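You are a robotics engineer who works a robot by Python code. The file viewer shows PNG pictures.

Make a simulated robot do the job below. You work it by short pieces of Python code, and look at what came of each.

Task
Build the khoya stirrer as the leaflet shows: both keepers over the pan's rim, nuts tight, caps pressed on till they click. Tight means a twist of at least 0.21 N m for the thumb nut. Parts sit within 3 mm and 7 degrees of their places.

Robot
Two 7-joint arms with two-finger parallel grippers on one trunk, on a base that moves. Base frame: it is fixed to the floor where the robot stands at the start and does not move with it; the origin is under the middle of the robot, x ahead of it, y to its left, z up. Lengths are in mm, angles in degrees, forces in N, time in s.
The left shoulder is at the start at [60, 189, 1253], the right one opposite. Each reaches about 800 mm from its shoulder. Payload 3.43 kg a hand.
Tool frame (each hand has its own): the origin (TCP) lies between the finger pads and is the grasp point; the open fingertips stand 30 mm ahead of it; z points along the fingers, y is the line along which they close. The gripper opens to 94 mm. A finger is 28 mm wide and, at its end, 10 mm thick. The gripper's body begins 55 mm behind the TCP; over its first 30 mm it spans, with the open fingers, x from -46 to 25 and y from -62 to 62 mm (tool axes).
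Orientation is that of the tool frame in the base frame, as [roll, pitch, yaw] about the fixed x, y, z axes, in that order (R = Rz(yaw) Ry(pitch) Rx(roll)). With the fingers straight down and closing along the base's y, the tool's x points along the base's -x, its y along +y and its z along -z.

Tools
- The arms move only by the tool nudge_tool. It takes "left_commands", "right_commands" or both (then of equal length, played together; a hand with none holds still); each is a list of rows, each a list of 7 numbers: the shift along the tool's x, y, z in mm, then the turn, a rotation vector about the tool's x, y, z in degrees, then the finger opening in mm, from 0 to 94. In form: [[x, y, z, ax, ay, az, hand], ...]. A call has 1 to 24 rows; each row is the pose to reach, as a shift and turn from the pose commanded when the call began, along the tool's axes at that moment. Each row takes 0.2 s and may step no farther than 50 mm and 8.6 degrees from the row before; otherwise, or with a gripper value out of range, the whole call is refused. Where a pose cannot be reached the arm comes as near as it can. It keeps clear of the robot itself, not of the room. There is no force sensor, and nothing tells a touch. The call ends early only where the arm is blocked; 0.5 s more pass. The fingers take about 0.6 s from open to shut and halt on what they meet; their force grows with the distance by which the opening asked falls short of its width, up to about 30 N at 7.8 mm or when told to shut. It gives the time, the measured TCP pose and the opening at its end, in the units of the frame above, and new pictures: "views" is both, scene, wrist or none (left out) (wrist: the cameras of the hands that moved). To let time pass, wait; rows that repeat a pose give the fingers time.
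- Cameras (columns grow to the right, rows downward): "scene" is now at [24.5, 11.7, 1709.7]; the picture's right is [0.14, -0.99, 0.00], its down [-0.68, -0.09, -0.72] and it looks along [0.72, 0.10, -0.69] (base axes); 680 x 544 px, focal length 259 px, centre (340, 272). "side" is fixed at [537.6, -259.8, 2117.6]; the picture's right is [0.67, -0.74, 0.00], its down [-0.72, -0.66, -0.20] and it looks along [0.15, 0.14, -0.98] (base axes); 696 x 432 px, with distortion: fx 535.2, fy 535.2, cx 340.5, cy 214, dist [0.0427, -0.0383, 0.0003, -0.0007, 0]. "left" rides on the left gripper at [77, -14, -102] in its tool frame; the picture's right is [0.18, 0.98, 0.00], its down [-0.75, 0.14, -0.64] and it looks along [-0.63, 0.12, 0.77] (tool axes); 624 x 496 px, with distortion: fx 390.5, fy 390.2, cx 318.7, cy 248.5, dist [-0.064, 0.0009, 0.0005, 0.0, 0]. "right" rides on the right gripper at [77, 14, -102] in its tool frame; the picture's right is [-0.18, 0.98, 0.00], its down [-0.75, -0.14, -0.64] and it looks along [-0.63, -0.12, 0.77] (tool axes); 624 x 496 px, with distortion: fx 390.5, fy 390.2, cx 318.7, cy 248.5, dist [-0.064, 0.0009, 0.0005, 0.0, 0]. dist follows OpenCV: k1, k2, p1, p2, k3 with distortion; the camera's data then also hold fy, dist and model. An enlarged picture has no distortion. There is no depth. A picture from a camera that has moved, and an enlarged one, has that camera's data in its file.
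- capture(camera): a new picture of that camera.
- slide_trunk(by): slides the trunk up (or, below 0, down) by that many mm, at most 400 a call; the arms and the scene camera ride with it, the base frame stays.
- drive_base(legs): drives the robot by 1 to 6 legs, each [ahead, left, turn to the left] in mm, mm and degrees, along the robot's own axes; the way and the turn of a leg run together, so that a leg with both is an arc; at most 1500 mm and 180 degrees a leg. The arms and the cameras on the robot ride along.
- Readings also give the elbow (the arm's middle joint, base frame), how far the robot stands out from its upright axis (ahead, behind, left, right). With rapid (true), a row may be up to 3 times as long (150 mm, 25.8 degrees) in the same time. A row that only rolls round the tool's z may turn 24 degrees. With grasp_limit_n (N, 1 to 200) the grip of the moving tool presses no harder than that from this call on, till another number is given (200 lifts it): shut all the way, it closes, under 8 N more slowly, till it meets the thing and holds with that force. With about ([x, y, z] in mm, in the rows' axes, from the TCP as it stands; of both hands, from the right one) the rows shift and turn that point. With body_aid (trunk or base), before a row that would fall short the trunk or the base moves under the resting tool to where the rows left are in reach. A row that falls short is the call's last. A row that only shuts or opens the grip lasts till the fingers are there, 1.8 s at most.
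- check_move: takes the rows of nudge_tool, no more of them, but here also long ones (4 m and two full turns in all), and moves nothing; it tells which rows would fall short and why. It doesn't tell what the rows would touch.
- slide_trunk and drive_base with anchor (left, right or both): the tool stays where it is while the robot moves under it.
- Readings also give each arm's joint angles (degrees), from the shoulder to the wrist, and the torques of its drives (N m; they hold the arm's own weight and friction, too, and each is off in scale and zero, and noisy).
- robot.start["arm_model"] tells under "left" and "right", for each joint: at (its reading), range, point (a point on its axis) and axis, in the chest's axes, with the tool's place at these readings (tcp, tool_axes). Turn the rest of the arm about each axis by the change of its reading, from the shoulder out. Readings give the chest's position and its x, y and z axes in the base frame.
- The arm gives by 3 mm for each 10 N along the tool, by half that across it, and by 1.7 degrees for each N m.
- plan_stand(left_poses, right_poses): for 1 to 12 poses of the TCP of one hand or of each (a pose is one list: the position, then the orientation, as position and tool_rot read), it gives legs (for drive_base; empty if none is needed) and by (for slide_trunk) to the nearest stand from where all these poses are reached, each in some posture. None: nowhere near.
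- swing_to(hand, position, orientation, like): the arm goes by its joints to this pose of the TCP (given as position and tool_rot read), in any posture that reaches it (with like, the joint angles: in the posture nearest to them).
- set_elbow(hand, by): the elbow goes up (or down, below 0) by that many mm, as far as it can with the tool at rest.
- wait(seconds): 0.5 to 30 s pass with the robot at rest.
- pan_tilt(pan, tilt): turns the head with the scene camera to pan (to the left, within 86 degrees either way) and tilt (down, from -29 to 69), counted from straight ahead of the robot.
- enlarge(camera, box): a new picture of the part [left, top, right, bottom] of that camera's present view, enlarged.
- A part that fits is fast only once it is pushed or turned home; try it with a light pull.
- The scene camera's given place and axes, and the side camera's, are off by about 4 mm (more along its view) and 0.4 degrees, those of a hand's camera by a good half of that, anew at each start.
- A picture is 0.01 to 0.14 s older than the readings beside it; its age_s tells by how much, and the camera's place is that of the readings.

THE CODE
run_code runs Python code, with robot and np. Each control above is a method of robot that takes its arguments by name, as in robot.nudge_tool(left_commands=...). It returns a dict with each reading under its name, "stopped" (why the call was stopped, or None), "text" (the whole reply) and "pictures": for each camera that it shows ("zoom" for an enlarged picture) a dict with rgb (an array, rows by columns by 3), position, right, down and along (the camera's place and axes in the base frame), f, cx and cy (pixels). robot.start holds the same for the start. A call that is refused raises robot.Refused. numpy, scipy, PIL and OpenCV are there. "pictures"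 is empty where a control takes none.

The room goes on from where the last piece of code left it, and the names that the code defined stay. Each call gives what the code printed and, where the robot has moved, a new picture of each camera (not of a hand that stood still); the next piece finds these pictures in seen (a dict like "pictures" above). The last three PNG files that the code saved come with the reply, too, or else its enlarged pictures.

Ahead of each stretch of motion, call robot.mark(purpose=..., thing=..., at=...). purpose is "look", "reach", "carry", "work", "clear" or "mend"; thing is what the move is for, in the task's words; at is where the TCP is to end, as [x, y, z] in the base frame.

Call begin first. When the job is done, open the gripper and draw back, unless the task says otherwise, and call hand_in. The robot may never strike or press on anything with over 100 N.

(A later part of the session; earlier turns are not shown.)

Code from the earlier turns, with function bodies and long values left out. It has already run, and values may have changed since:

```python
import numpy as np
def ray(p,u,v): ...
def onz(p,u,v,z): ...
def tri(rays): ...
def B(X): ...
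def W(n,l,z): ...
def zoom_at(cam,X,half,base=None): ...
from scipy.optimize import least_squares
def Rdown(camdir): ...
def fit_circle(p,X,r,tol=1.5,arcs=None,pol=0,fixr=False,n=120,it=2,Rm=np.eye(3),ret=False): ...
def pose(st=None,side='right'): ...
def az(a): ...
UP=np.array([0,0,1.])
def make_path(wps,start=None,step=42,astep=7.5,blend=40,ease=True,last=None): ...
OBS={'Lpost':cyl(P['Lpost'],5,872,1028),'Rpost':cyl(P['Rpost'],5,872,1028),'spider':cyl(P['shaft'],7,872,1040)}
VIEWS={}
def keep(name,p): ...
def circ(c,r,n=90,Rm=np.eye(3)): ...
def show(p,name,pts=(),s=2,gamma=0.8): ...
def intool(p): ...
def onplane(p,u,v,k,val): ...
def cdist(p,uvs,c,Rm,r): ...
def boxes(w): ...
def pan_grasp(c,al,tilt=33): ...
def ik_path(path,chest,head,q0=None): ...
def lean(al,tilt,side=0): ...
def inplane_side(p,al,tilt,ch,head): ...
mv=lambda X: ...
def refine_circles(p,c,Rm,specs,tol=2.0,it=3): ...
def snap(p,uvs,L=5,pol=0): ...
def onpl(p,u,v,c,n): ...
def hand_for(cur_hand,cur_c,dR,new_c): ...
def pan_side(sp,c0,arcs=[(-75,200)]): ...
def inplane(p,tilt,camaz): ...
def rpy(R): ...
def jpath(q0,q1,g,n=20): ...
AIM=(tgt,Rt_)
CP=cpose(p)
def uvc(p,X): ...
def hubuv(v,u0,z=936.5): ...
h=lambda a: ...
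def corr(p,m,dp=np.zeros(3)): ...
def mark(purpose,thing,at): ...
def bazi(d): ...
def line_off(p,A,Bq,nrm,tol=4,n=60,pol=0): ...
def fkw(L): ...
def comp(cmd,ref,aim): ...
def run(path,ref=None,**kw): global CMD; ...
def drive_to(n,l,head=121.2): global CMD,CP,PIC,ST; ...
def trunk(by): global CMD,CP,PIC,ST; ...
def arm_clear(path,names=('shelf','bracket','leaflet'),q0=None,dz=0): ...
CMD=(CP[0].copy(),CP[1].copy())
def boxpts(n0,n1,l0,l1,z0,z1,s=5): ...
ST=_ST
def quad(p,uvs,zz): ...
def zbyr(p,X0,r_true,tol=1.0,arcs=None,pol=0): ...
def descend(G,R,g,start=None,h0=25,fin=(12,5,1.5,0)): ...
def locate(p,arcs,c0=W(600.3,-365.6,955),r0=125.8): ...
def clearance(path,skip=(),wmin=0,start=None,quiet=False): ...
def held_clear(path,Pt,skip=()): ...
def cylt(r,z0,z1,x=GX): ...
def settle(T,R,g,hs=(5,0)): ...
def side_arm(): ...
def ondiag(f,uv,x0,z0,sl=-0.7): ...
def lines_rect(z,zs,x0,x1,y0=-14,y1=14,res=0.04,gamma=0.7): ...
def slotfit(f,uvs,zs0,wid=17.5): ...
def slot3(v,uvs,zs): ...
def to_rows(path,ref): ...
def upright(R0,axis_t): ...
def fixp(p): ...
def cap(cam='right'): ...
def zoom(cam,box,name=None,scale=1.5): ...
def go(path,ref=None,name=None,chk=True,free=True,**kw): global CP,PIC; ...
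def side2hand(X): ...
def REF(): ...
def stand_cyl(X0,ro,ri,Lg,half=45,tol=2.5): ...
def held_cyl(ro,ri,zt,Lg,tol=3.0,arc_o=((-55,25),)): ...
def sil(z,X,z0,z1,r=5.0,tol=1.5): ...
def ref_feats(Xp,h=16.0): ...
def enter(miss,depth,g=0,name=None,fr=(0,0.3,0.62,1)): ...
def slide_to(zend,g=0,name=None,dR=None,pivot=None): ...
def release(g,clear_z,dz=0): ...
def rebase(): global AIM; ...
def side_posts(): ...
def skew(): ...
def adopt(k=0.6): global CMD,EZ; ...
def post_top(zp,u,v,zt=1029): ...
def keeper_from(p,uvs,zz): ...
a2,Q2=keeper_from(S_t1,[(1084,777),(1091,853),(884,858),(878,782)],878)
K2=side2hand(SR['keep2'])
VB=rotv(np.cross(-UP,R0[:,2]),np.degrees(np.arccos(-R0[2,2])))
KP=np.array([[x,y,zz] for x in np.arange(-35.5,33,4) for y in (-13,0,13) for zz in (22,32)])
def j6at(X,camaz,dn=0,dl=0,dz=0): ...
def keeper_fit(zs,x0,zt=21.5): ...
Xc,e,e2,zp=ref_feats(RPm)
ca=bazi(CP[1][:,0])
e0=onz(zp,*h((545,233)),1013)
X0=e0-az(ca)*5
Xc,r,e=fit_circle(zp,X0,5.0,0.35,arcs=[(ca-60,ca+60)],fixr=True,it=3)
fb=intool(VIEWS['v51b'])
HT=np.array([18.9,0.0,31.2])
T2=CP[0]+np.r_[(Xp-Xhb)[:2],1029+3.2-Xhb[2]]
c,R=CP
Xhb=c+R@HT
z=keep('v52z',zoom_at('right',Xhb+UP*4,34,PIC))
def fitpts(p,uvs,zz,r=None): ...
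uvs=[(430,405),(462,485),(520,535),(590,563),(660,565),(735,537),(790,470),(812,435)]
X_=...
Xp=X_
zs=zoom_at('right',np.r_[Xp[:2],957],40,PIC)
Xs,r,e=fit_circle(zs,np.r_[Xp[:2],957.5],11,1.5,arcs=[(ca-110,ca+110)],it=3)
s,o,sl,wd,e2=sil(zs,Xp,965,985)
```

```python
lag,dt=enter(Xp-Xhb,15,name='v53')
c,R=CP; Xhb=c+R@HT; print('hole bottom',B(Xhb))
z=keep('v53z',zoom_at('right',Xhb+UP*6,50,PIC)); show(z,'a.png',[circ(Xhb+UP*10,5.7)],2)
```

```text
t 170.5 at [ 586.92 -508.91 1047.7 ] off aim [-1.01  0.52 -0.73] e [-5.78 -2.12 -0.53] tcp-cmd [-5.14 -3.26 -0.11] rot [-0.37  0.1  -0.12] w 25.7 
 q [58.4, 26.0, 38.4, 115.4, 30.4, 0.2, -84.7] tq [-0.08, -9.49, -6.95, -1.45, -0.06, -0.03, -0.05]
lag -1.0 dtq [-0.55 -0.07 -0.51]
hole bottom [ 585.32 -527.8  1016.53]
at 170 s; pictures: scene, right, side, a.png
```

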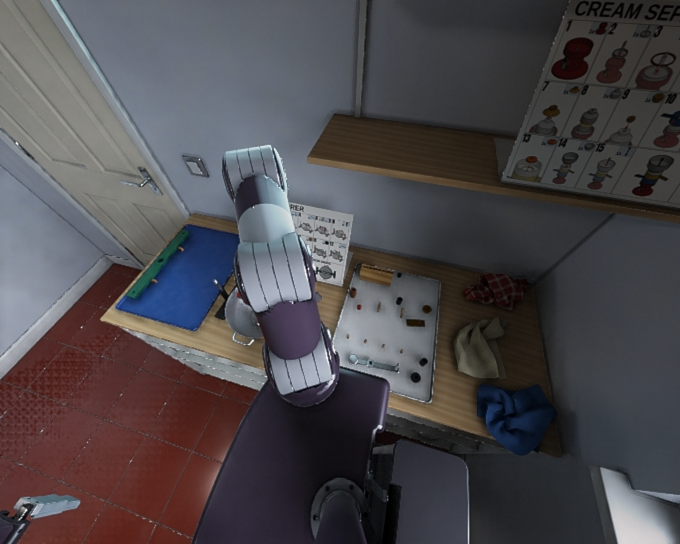

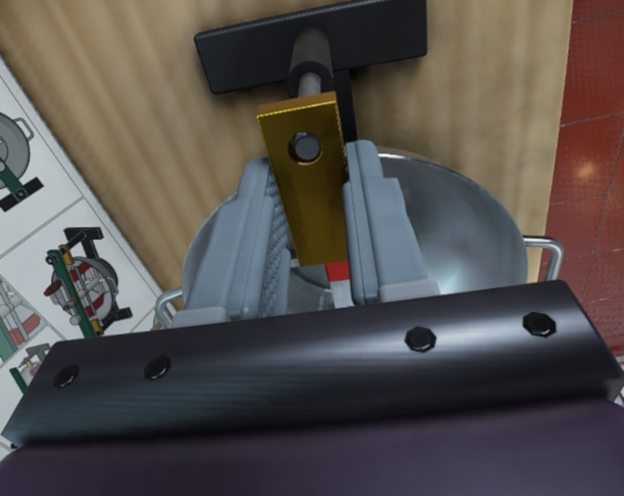

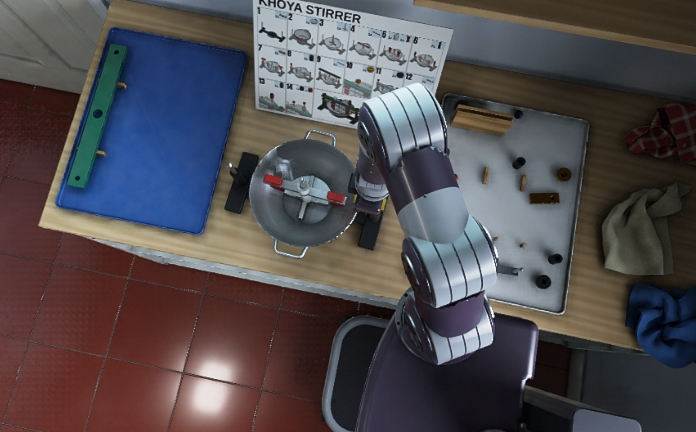

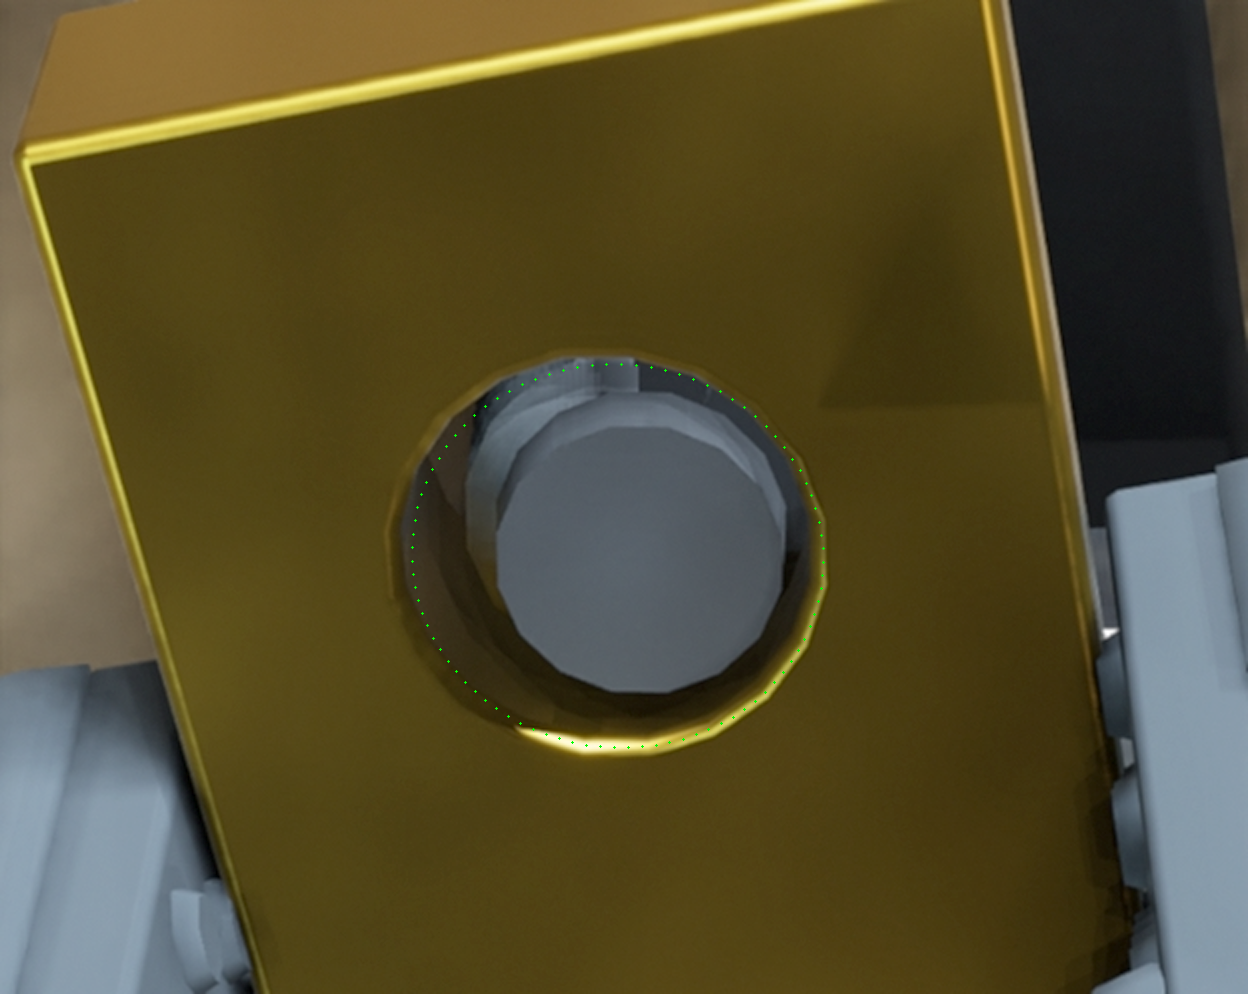

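```python
Xt,r,e=fit_circle(z,onz(z,*h((640,558)),1029),3.95,0.35,it=3); print('tip',B(Xt),r,e,R.T@(Xt-c))
zs=zoom_at('right',np.r_[Xt[:2],957],42,PIC); Xs,r,e=fit_circle(zs,np.r_[Xt[:2],957],11,1.5,arcs=[(ca-100,ca+100)],it=3); print('spacer top',B(Xs),r,e,R.T@(Xs-c))
o_=zs['position']; print('by radius',B(o_+(Xs-o_)*11/r))
# where the shank meets the spacer's top, with the shank's axis under the tip
e0=fit_circle(zs,np.r_[Xt[:2],957],5.0,1.0,arcs=[(ca-50,ca+50)],fixr=True,it=3)[0]; d=e0-o_; print('by foot',B(tri([(o_,d/np.linalg.norm(d)),(Xt,UP)])[0]))
show(zs,'a.png',[circ(Xs,r),circ(e0,5)],2,0.6)
```

```text
tip [ 584.38 -528.74 1029.  ] 3.901983355369859 0.018915840607055756 [19.93  0.94 18.74]
spacer top [ 584.45 -527.86  957.  ] 11.081542560170245 0.01598553326116292 [18.91  0.52 90.74]
by radius [ 584.31 -528.26  958.42]
by foot [ 584.37 -528.74  957.45]
at 170 s; pictures: a.png
```

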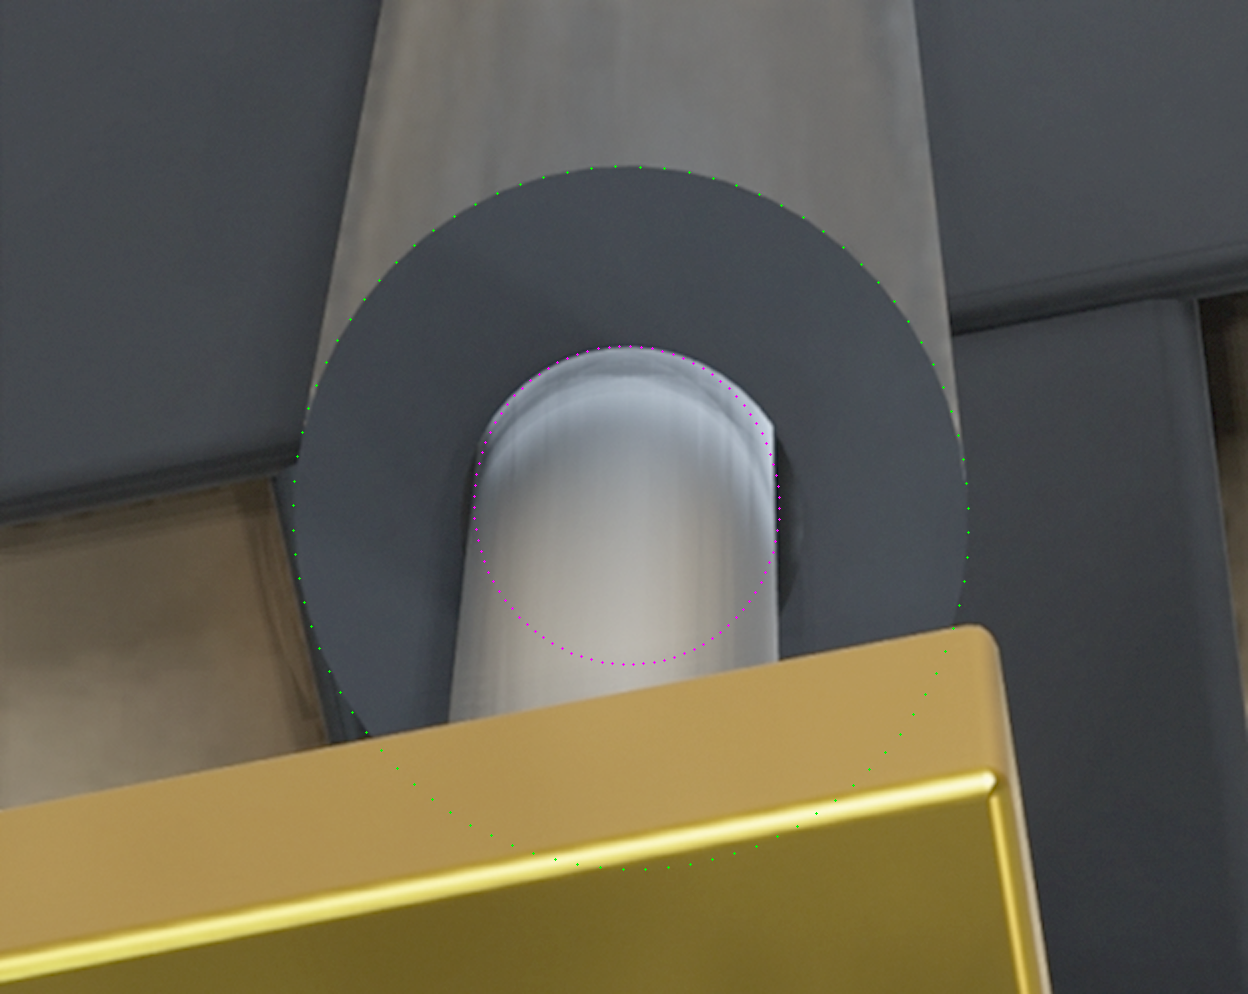

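```python
rebase(); AIM0=AIM
p0,R0=REF(); p1=p0+R0@np.array([0.3,0.55,0]); d=p0[2]-987.4
go([(p1-UP*x,R0,0) for x in (6,19,36,d-11,d-4,d-1,d)],ref=REF(),name='v54')
c,R=CP; Xhb=c+R@HT; print('hole bottom',B(Xhb))
z=keep('v54z',zoom_at('right',Xhb+UP*6,110,PIC)); show(z,'a.png',[circ(Xhb+UP*10,5.7)],2)
zz=zoom_at('side',Xhb,45); show(zz,'b.png',[],2)
```

```text
t 172.1 at [ 587.79 -508.88  988.2 ] off aim [1.44 0.29 0.8 ] e [-4.34 -1.83  1.07] tcp-cmd [-5.   -1.21 -1.52] rot [-0.37 -0.05 -0.01] w 25.7 
 q [58.5, 24.8, 61.6, 93.3, 29.7, 0.4, -84.1] tq [0.81, -7.52, -6.14, -0.69, -0.15, -0.25, -0.1]
hole bottom [ 586.16 -527.69  956.98]
at 172 s; pictures: scene, right, side, a.png, b.png
```

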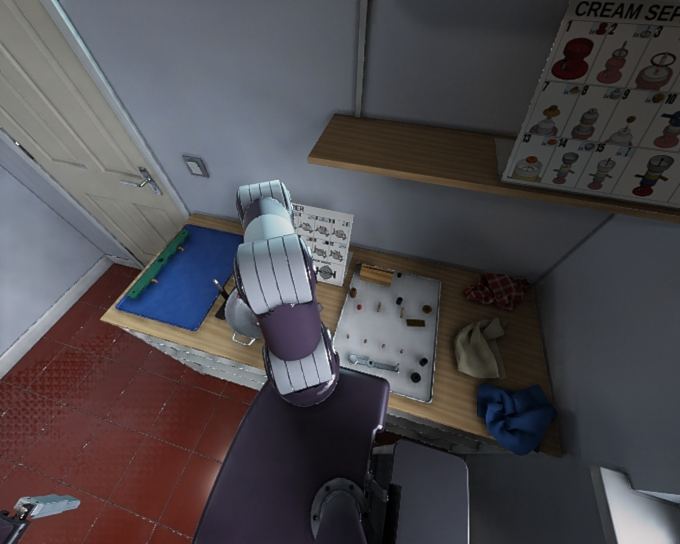

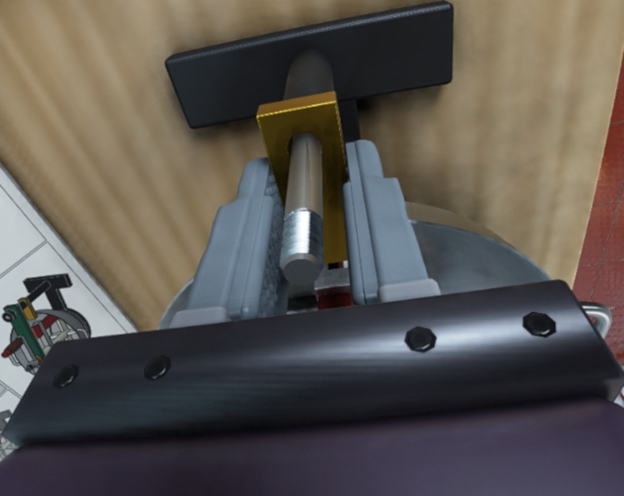

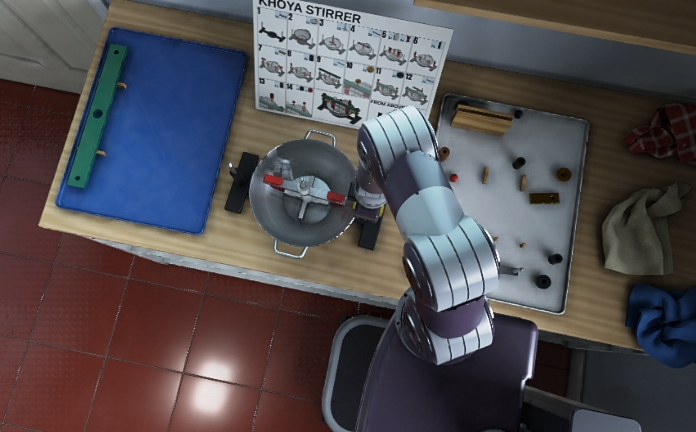

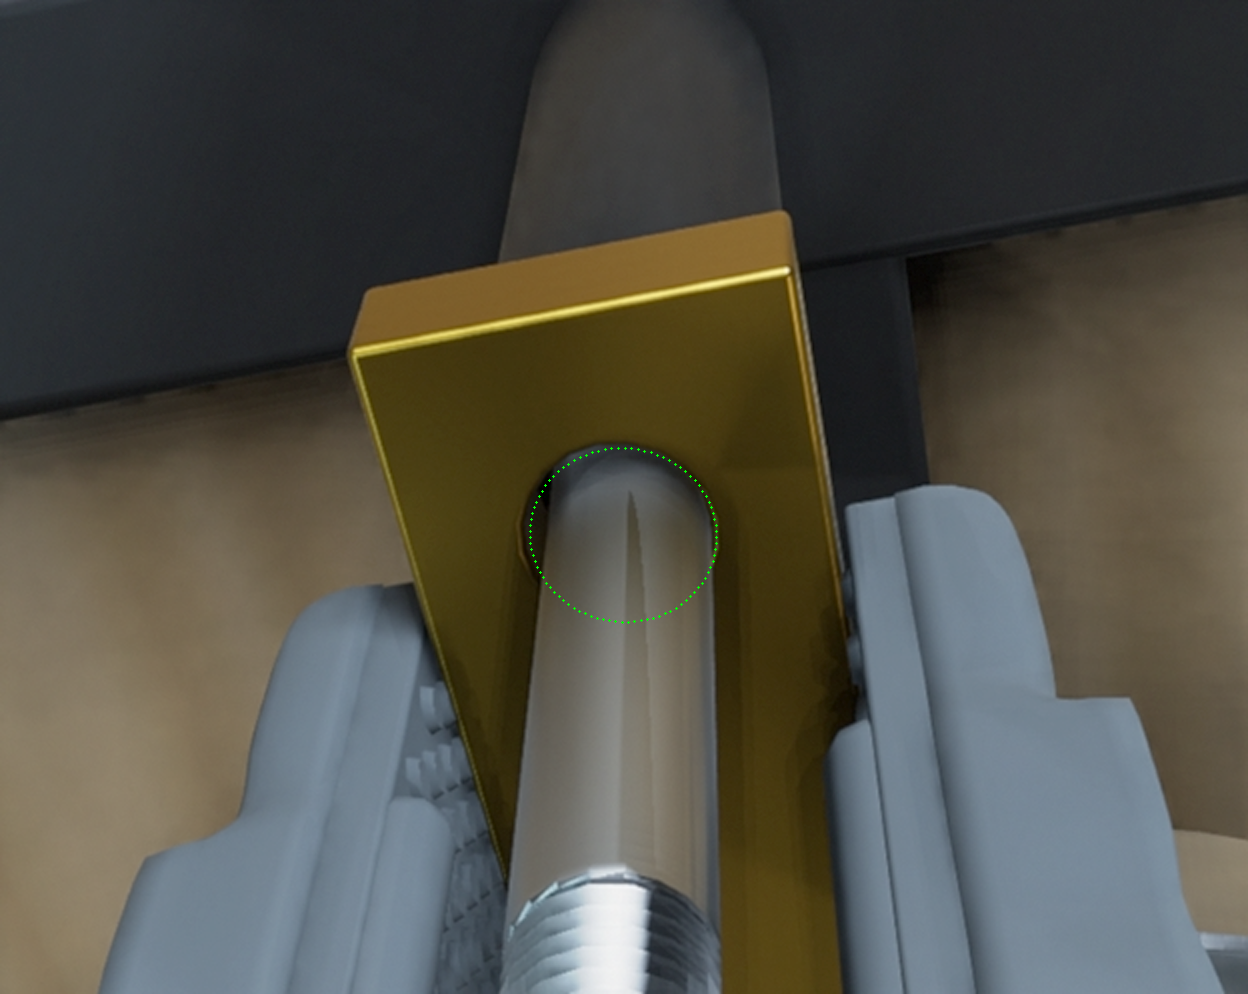

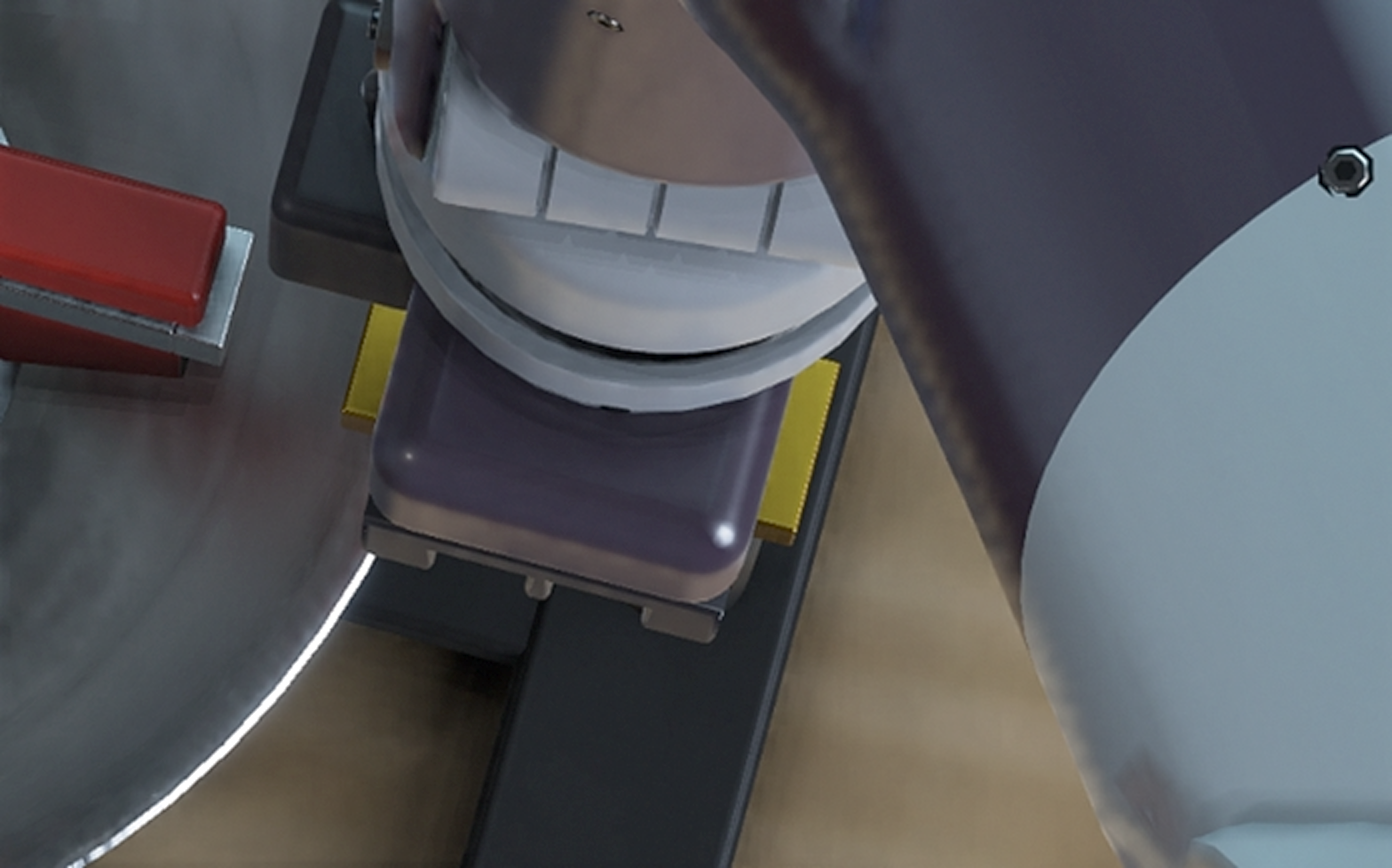

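```python
zt_=zoom_at('right',np.r_[Xhb[:2],1029],40,PIC); f=intool(zt_)
X0=onz(PIC,301,269,1029)
Xt,r,e=fit_circle(zt_,X0,3.95,0.5,it=3); print('tip',R.T@(Xt-c),r,e); o_=zt_['position']; print('by r',R.T@(o_+(Xt-o_)*3.95/r-c))
show(zt_,'b.png',[circ(Xt,r)],2)
OBS['keepR']=np.array([c+R@np.array([x,y,zz]) for x in np.arange(-35,33.1,4) for y in (-13,0,13) for zz in (21,31)])
R2=VB@Rdown(a2); G2=K2-az(a2)*18.5; G2[2]=895.6; H2=G2+UP*45
p0,R0=AIM
rel=release(42,1075); up=p0+UP*(1072-CP[0][2])
pa=rel+make_path([(up,R0,42),(up+az(290)*60+UP*5,VB@Rdown(270),42),(H2+UP*50,R2,42),(H2,R2,42)],start=rel[-1],blend=35)
clearance(pa,start=(*CP,42)); arm_clear(pa)
for p,R_,g in pa: print(B(p),round(bazi(R_[:,0]),1))
```

```text
tip [ 21.24   1.44 -40.81] 4.197659964999759 0.05420360202656749
by r [ 24.46   2.27 -44.4 ]
hand {'Rpost': (13.4, 'body', 0), 'pan': (6.1, 'f2', 0), 'bush': (29.8, 'f2', 16), 'longR': (9.3, 'f2', 0), 'keepR': (6.7, 'f2', 0)}
arm {'shelf': (99, 13), 'bracket': (169, 7), 'leaflet': (249, 9)} ik err 0.0 q end [ 128.   63.   30.   62.   -0.   25. -141.] j6 -0.0 26.0 j7 -141.0 -53.0
[ 586.35 -509.17  987.4 ] -94.4
[ 586.35 -509.17  997.4 ] -94.4
[ 586.35 -509.17 1023.4 ] -94.4
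[ 586.35 -509.17 1057.4 ] -94.4
[ 591.12 -522.27 1070.42] -93.4
[ 604.9  -561.31 1073.76] -90.6
[ 617.28 -600.66 1067.72] -88.8
[ 628.84 -639.65 1058.29] -87.4
[ 640.41 -678.64 1048.87] -86.0
[ 651.97 -717.63 1039.45] -84.6
[ 663.53 -756.62 1030.02] -83.2
[ 675.1  -795.62 1020.6 ] -81.8
[ 686.66 -834.61 1011.18] -80.5
[ 698.22 -873.6  1001.75] -79.1
[ 708.96 -909.81  985.76] -77.8
[ 711.91 -919.75  957.3 ] -77.4
[ 711.91 -919.75  940.6 ] -77.4
at 172 s; pictures: b.png
```

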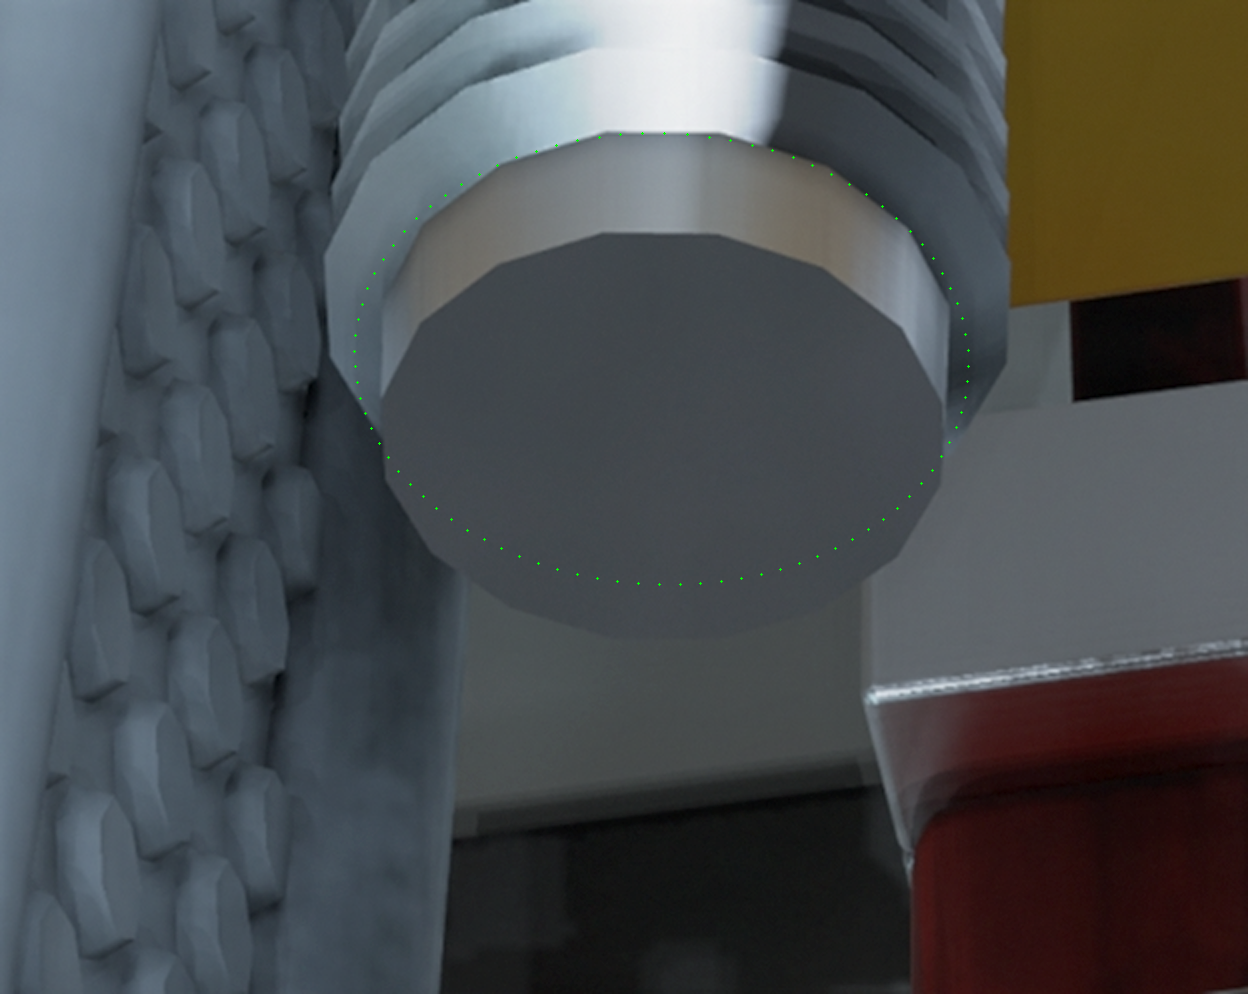

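```python
uvs=[(604,233),(719,234),(823,268),(902,328),(943,404),(940,482),(898,556),(433,553),(386,480),(382,402),(420,324),(497,266)]
X_,r_,e_=fitpts(zt_,uvs,1029); print(R.T@(X_-c),r_,e_,'by r',R.T@(o_+(X_-o_)*4/r_-c))
mark('clear','keeper',up); run(rel,ref=AIM,views='none',quiet=True) if False else None
mark('reach','keeper',G2)
go(pa,ref=AIM,name='v55')
z=keep('v55z',zoom_at('right',K2-az(a2)*18,105,PIC)); show(z,'a.png',[K2[None]],2)
zz=zoom_at('side',W(590,-500,960),50); show(zz,'b.png',[],2)
```

```text
[ 19.84   1.15 -40.81] 3.928363043430707 0.0158899291301009 by r [ 18.82   0.89 -39.7 ]
t 176.8 at [ 713.79 -921.73  940.94] off aim [ 1.88 -1.98  0.34] e [-3.91 -4.1   0.15] tcp-cmd [-5.09 -3.67 -0.42] rot [-0.09  0.3  -0.21] w 41.7 
 q [127.8, 72.8, 6.9, 79.4, -0.3, 20.6, -140.4] tq [-0.03, -14.4, -8.62, -3.78, -0.11, -0.03, -0.04]
at 177 s; pictures: scene, right, side, a.png, b.png
```

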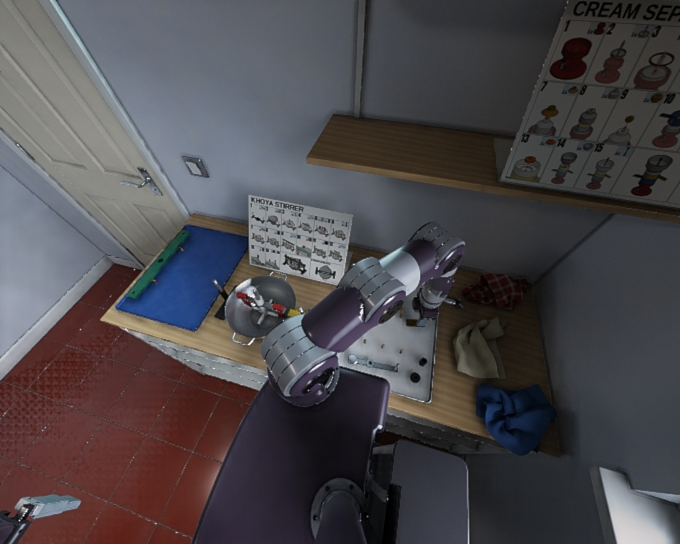

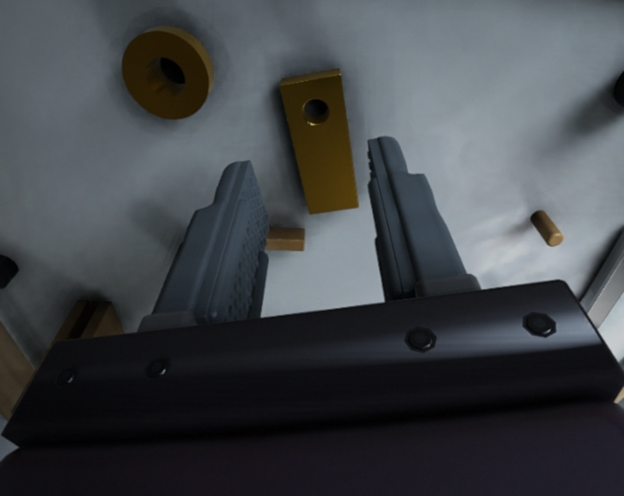

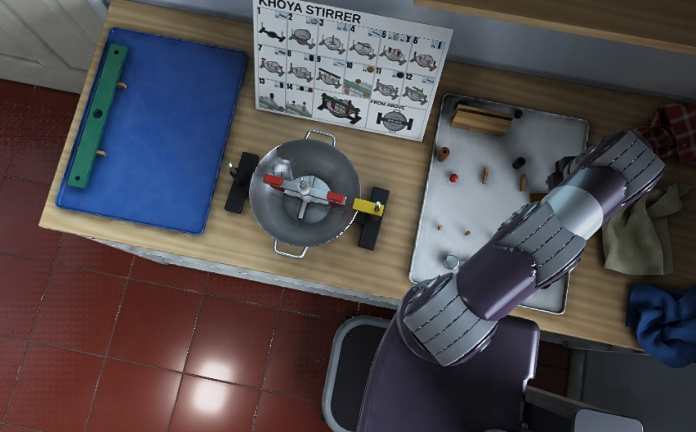

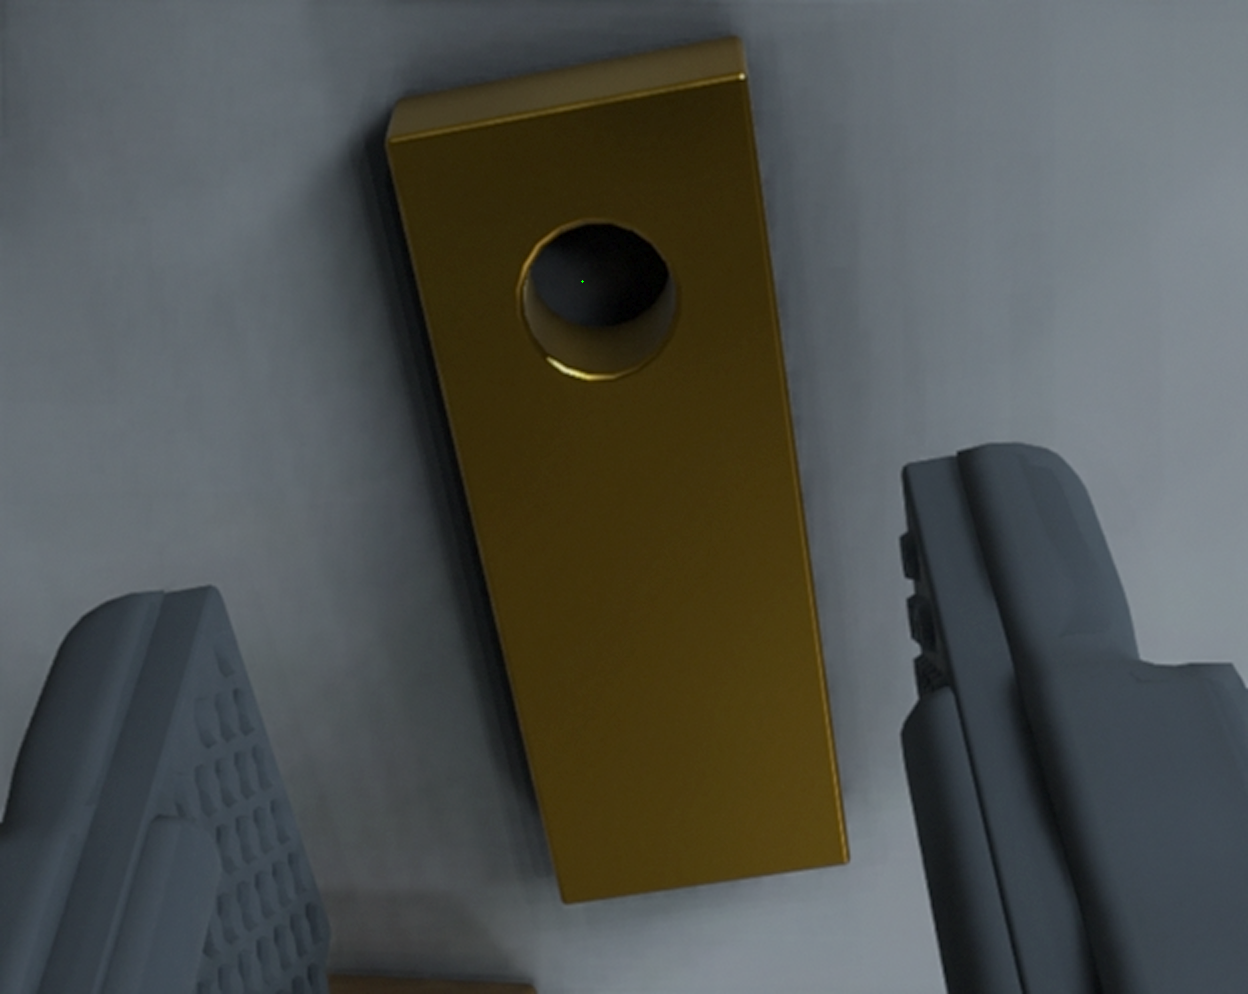

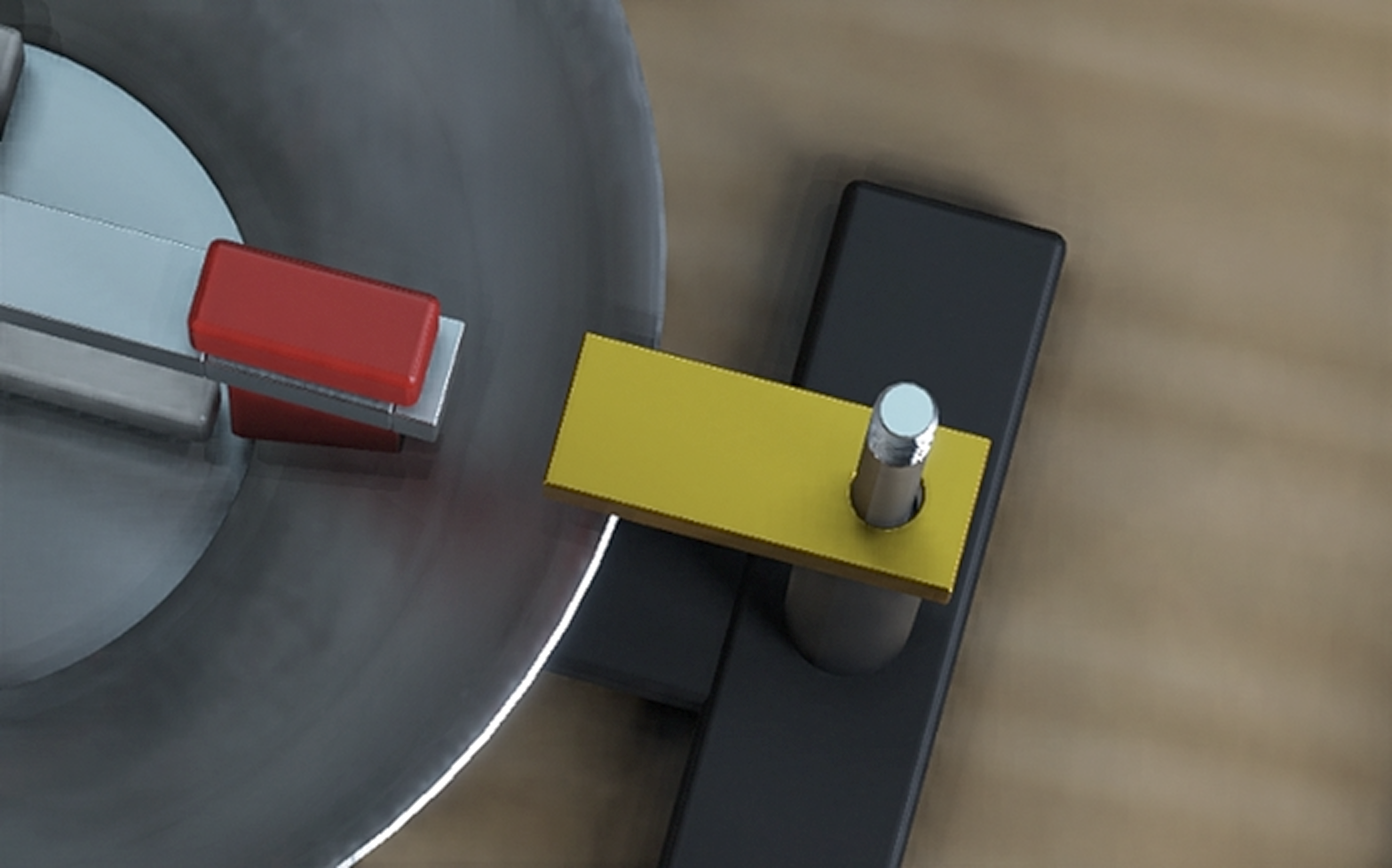

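```python
for zt in (873,874):
    Q=quad(z,[(386,139),(748,74),(851,861),(564,904)],zt); 
    Xh,r,e=fit_circle(z,onz(z,*h((598,299)),zt),5.75,0.6,it=3)
    print(zt,'w',np.linalg.norm(Q[0]-Q[1]).round(2),np.linalg.norm(Q[2]-Q[3]).round(2),'L',np.linalg.norm((Q[0]+Q[1]-Q[2]-Q[3])/2).round(2),'az',round(bazi((Q[0]+Q[1]-Q[2]-Q[3])/2),1),'hole',B(Xh),round(r,2),round(e,3))
zb=keep('v55b',zoom_at('right',onz(PIC,168,74,885),62,PIC)); Xb,r,e=fit_circle(zb,onz(PIC,167,76,885),17,2,it=3); Xi,ri,ei=fit_circle(zb,Xb,7.6,1.2,it=3); print('bush',B(Xb),r,e,B(Xi),ri,ei)
show(zb,'b.png',[circ(Xb,r),circ(Xi,ri)],2,0.6)
```

```text
873 w 26.29 26.18 L 67.66 az -77.9 hole [ 714.64 -936.01  873.  ] 5.71 0.012
874 w 26.14 26.02 L 67.26 az -77.9 hole [ 714.65 -936.38  874.  ] 5.67 0.012
bush [ 774.12 -952.48  885.  ] 17.062999723862504 0.008410031790138106 [ 774.14 -952.45  885.  ] 7.736385847042976 0.01724042878605392
at 177 s; pictures: b.png
```

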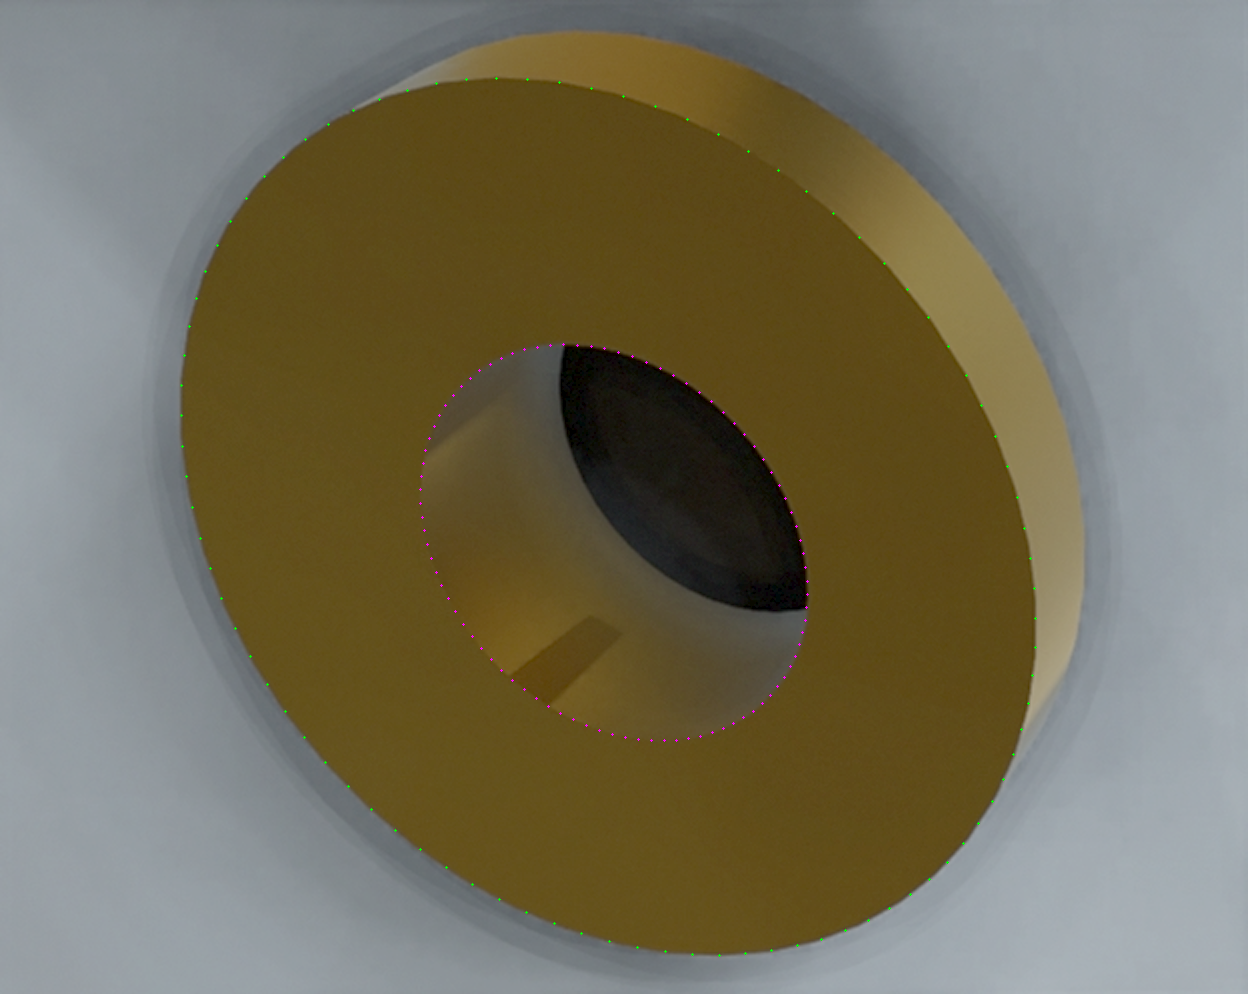

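```python
cab=bazi((zb['position']-Xb)*[1,1,0]); o_=zb['position']
Xf,_,e=fit_circle(zb,Xb-UP*7,17.06,1.5,arcs=[(cab-50,cab+50)],fixr=True,it=3); print('flange',885-tri([(o_,(Xf-o_)/np.linalg.norm(Xf-o_)),(Xb,UP)])[0][2],e)
Xf,_,e=fitpts(zb,[(566,348),(561,400),(580,480),(640,555),(720,603),(800,610)],865,7.7); print('length',885-tri([(o_,(Xf-o_)/np.linalg.norm(Xf-o_)),(Xb,UP)])[0][2],e)
BUSH=Xb.copy()
K2=W(714.65,-936.4,874.2); a2=282.1; R2=VB@Rdown(a2); G2=K2-az(a2)*18.7; G2[2]=896
pick=descend(G2,R2,42,h0=25)+[(G2,R2,0)]
LPm=W(611.7,-199.3,1029); RL=VB@Rdown(85.6); T=LPm-az(85.6)*18.8; T[2]=1029+31.3+6.5
carry=make_path([(G2+UP*50,R2,0),(W(712,-800,1020),VB@Rdown(245),0),(W(705,-560,1088),VB@Rdown(180),0),(W(675,-340,1095),VB@Rdown(120),0),(T+UP*28,RL,0),(T,RL,0)],start=(G2,R2,0),blend=28,astep=7.9)
clearance(pick); clearance(carry,wmin=26,start=(G2,R2,26)); held_clear(carry,KP); arm_clear(pick+carry); print(len(carry))
for p,R_,g in carry[-8:]: print(B(p),round(bazi(R_[:,0]),1))
```

```text
flange 8.902736160896211 0.024810688235266554
length 17.244007006950028 0.09753747991273354
hand {'bush': (16.8, 'f2b', 2), 'blk2': (28.4, 'f2b', 4)}
hand {'Lpost': (11.3, 'f1', 27), 'bush': (21.1, 'f2b', 0)}
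held {'Lpost': (6.0, 27), 'bush': (29.6, 0), 'blk2': (16.0, 0)}
arm {'shelf': (61, 13), 'bracket': (100, 18), 'leaflet': (192, 17)} ik err 0.0 q end [ 30.  63.   0.  78.  -0.  39. 155.] j6 11.0 41.0 j7 -140.0 155.0
28
[ 680.08 -377.22 1093.82] 130.2
[ 675.62 -348.81 1094.67] 122.4
[ 664.88 -320.94 1094.97] 114.6
[ 650.27 -293.42 1094.92] 106.9
[ 635.66 -265.89 1094.88] 99.1
[ 621.05 -238.37 1094.83] 91.3
[ 610.48 -218.47 1083.25] 85.7
[ 610.26 -218.04 1066.8 ] 85.6
at 177 s; pictures: none, as the robot has not moved
```

```python
run(pick,ref=REF(),views='none',quiet=True); print(ST['right_grip_width'],ST['stopped'],B(pose()[0]))
assert 21<ST['right_grip_width']<27.5
mark('carry','keeper',np.r_[T[:2],988])
go(carry,ref=AIM,name='v56')
c,R=CP
z=keep('v56z',zoom_at('right',c+R@np.array([22,0,26]),62,PIC)); show(z,'a.png',[circ(c+R@HT,5.7),circ(LPm,4)],2)
```

```text
25.7 None [ 710.43 -918.35  895.6 ]
t 186.1 at [ 611.19 -216.24 1067.15] off aim [0.94 1.81 0.35] e [-2.97 -2.29  0.86] tcp-cmd [-3.17 -1.65  0.32] rot [ 0.37 -0.11 -0.01] w 25.7 
 q [29.7, 60.1, 5.1, 75.1, 0.4, 39.8, 154.2] tq [-0.43, -16.02, -10.35, -5.99, -0.09, -0.07, -0.05]
at 186 s; pictures: scene, right, side, a.png
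```

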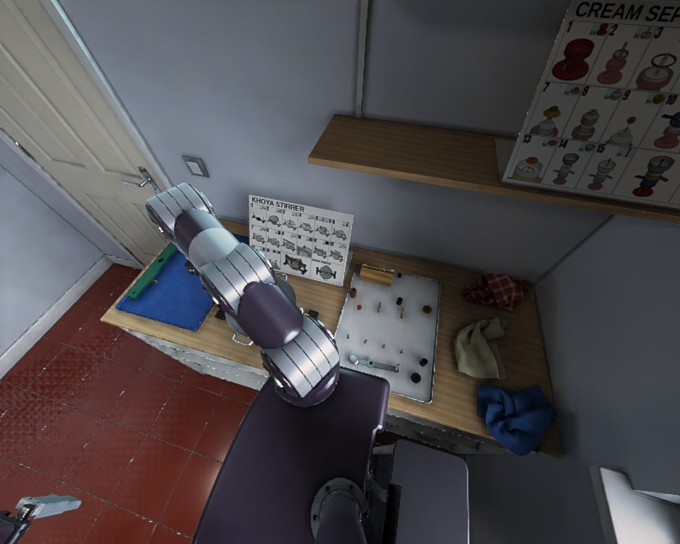

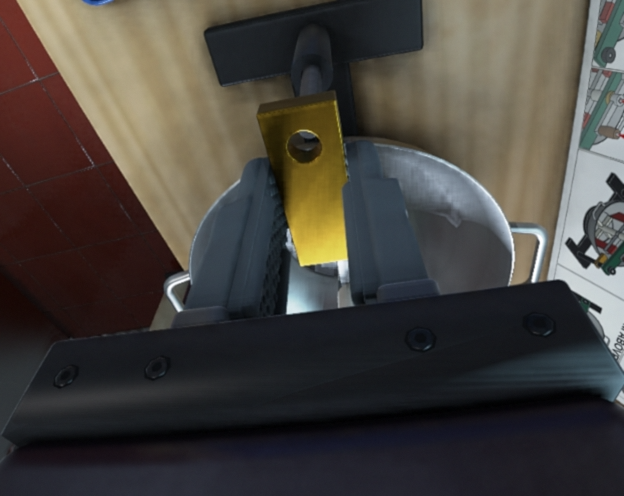

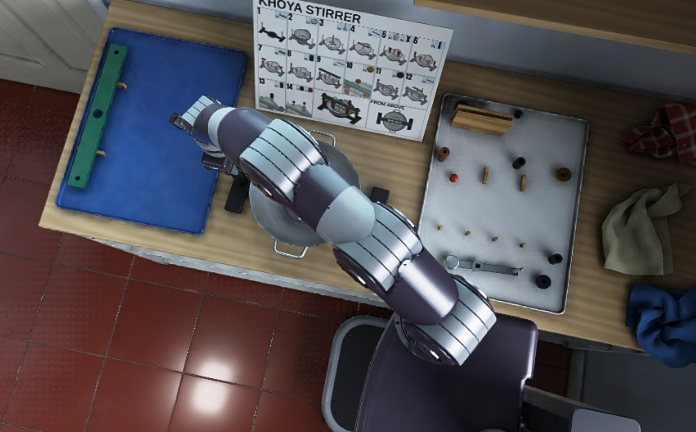

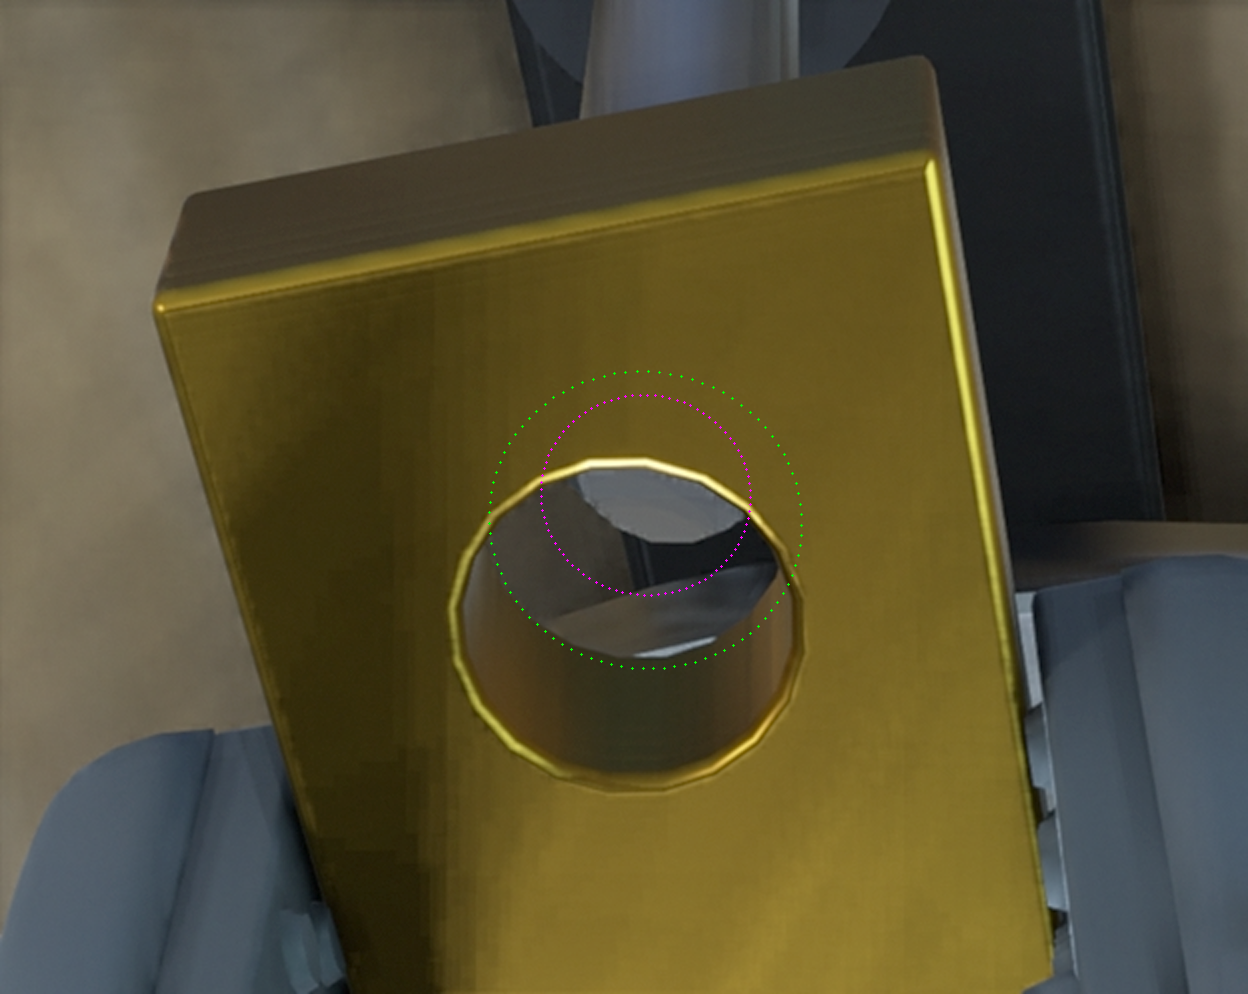

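```python
f=intool(z); ca=bazi(R[:,0])
for zt in (20,21):
    a=onplane(f,*h((152,305)),2,zt); b=onplane(f,*h((941,150)),2,zt)
    Xh,r,e=fit_circle(z,c+R@onplane(f,*h((626,624)),2,zt),5.75,0.35,it=3,Rm=R)
    print(zt,a,b,round(np.linalg.norm(a-b),2),'hole',R.T@(Xh-c),round(r,2),round(e,3))
    for P_,uv in ((a,(188,194)),(b,(932,55))):
        Y,_=tri([ray(f,*h(uv)),(P_,np.array([0,0,1.]))]); print('   bottom',Y)
X_,r_,e_=fitpts(z,[(580,478),(596,505),(625,529),(662,542),(700,541),(738,523)],1028.5,3.95); print('tip',B(X_),R.T@(X_-c),e_)
zs=zoom_at('right',np.r_[X_[:2],957],42,PIC); Xs,r,e=fit_circle(zs,np.r_[X_[:2],957.5],11,1.8,arcs=[(ca-100,ca+100)],it=3); print('spacer top',B(Xs),r,e,R.T@(Xs-c))
e0=fit_circle(zs,np.r_[X_[:2],957.5],5.0,1.0,arcs=[(ca-50,ca+50)],fixr=True,it=3)[0]; print('foot',B(e0))
s,o,sl,wd,e2=sil(zs,X_,965,985); print(o,sl,wd,e2)
show(zs,'a.png',[circ(Xs,r),circ(e0,5)],2,0.6)
```

```text
20 [ 33.86 -12.77  20.  ] [34.04 12.94 20.  ] 25.71 hole [20.15 -0.05 20.  ] 5.79 0.016
   bottom [ 33.87 -12.78  30.02]
   bottom [34.04 12.94 29.09]
21 [ 33.52 -13.    21.  ] [33.69 12.92 21.  ] 25.92 hole [19.7  -0.18 21.  ] 5.84 0.015
   bottom [ 33.52 -13.01  31.11]
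   bottom [33.69 12.92 30.17]
tip [ 613.31 -197.8  1028.5 ] [18.62  0.93 38.61] 0.03672958720115416
spacer top [ 612.49 -198.78  957.5 ] 11.042017321226881 0.02676382724834525 [ 17.71   0.6  109.62]
foot [ 612.23 -198.16  957.5 ]
-0.327373121079131 0.042977022622384384 9.834658162183336 0.1357346116145952
at 186 s; pictures: a.png
```

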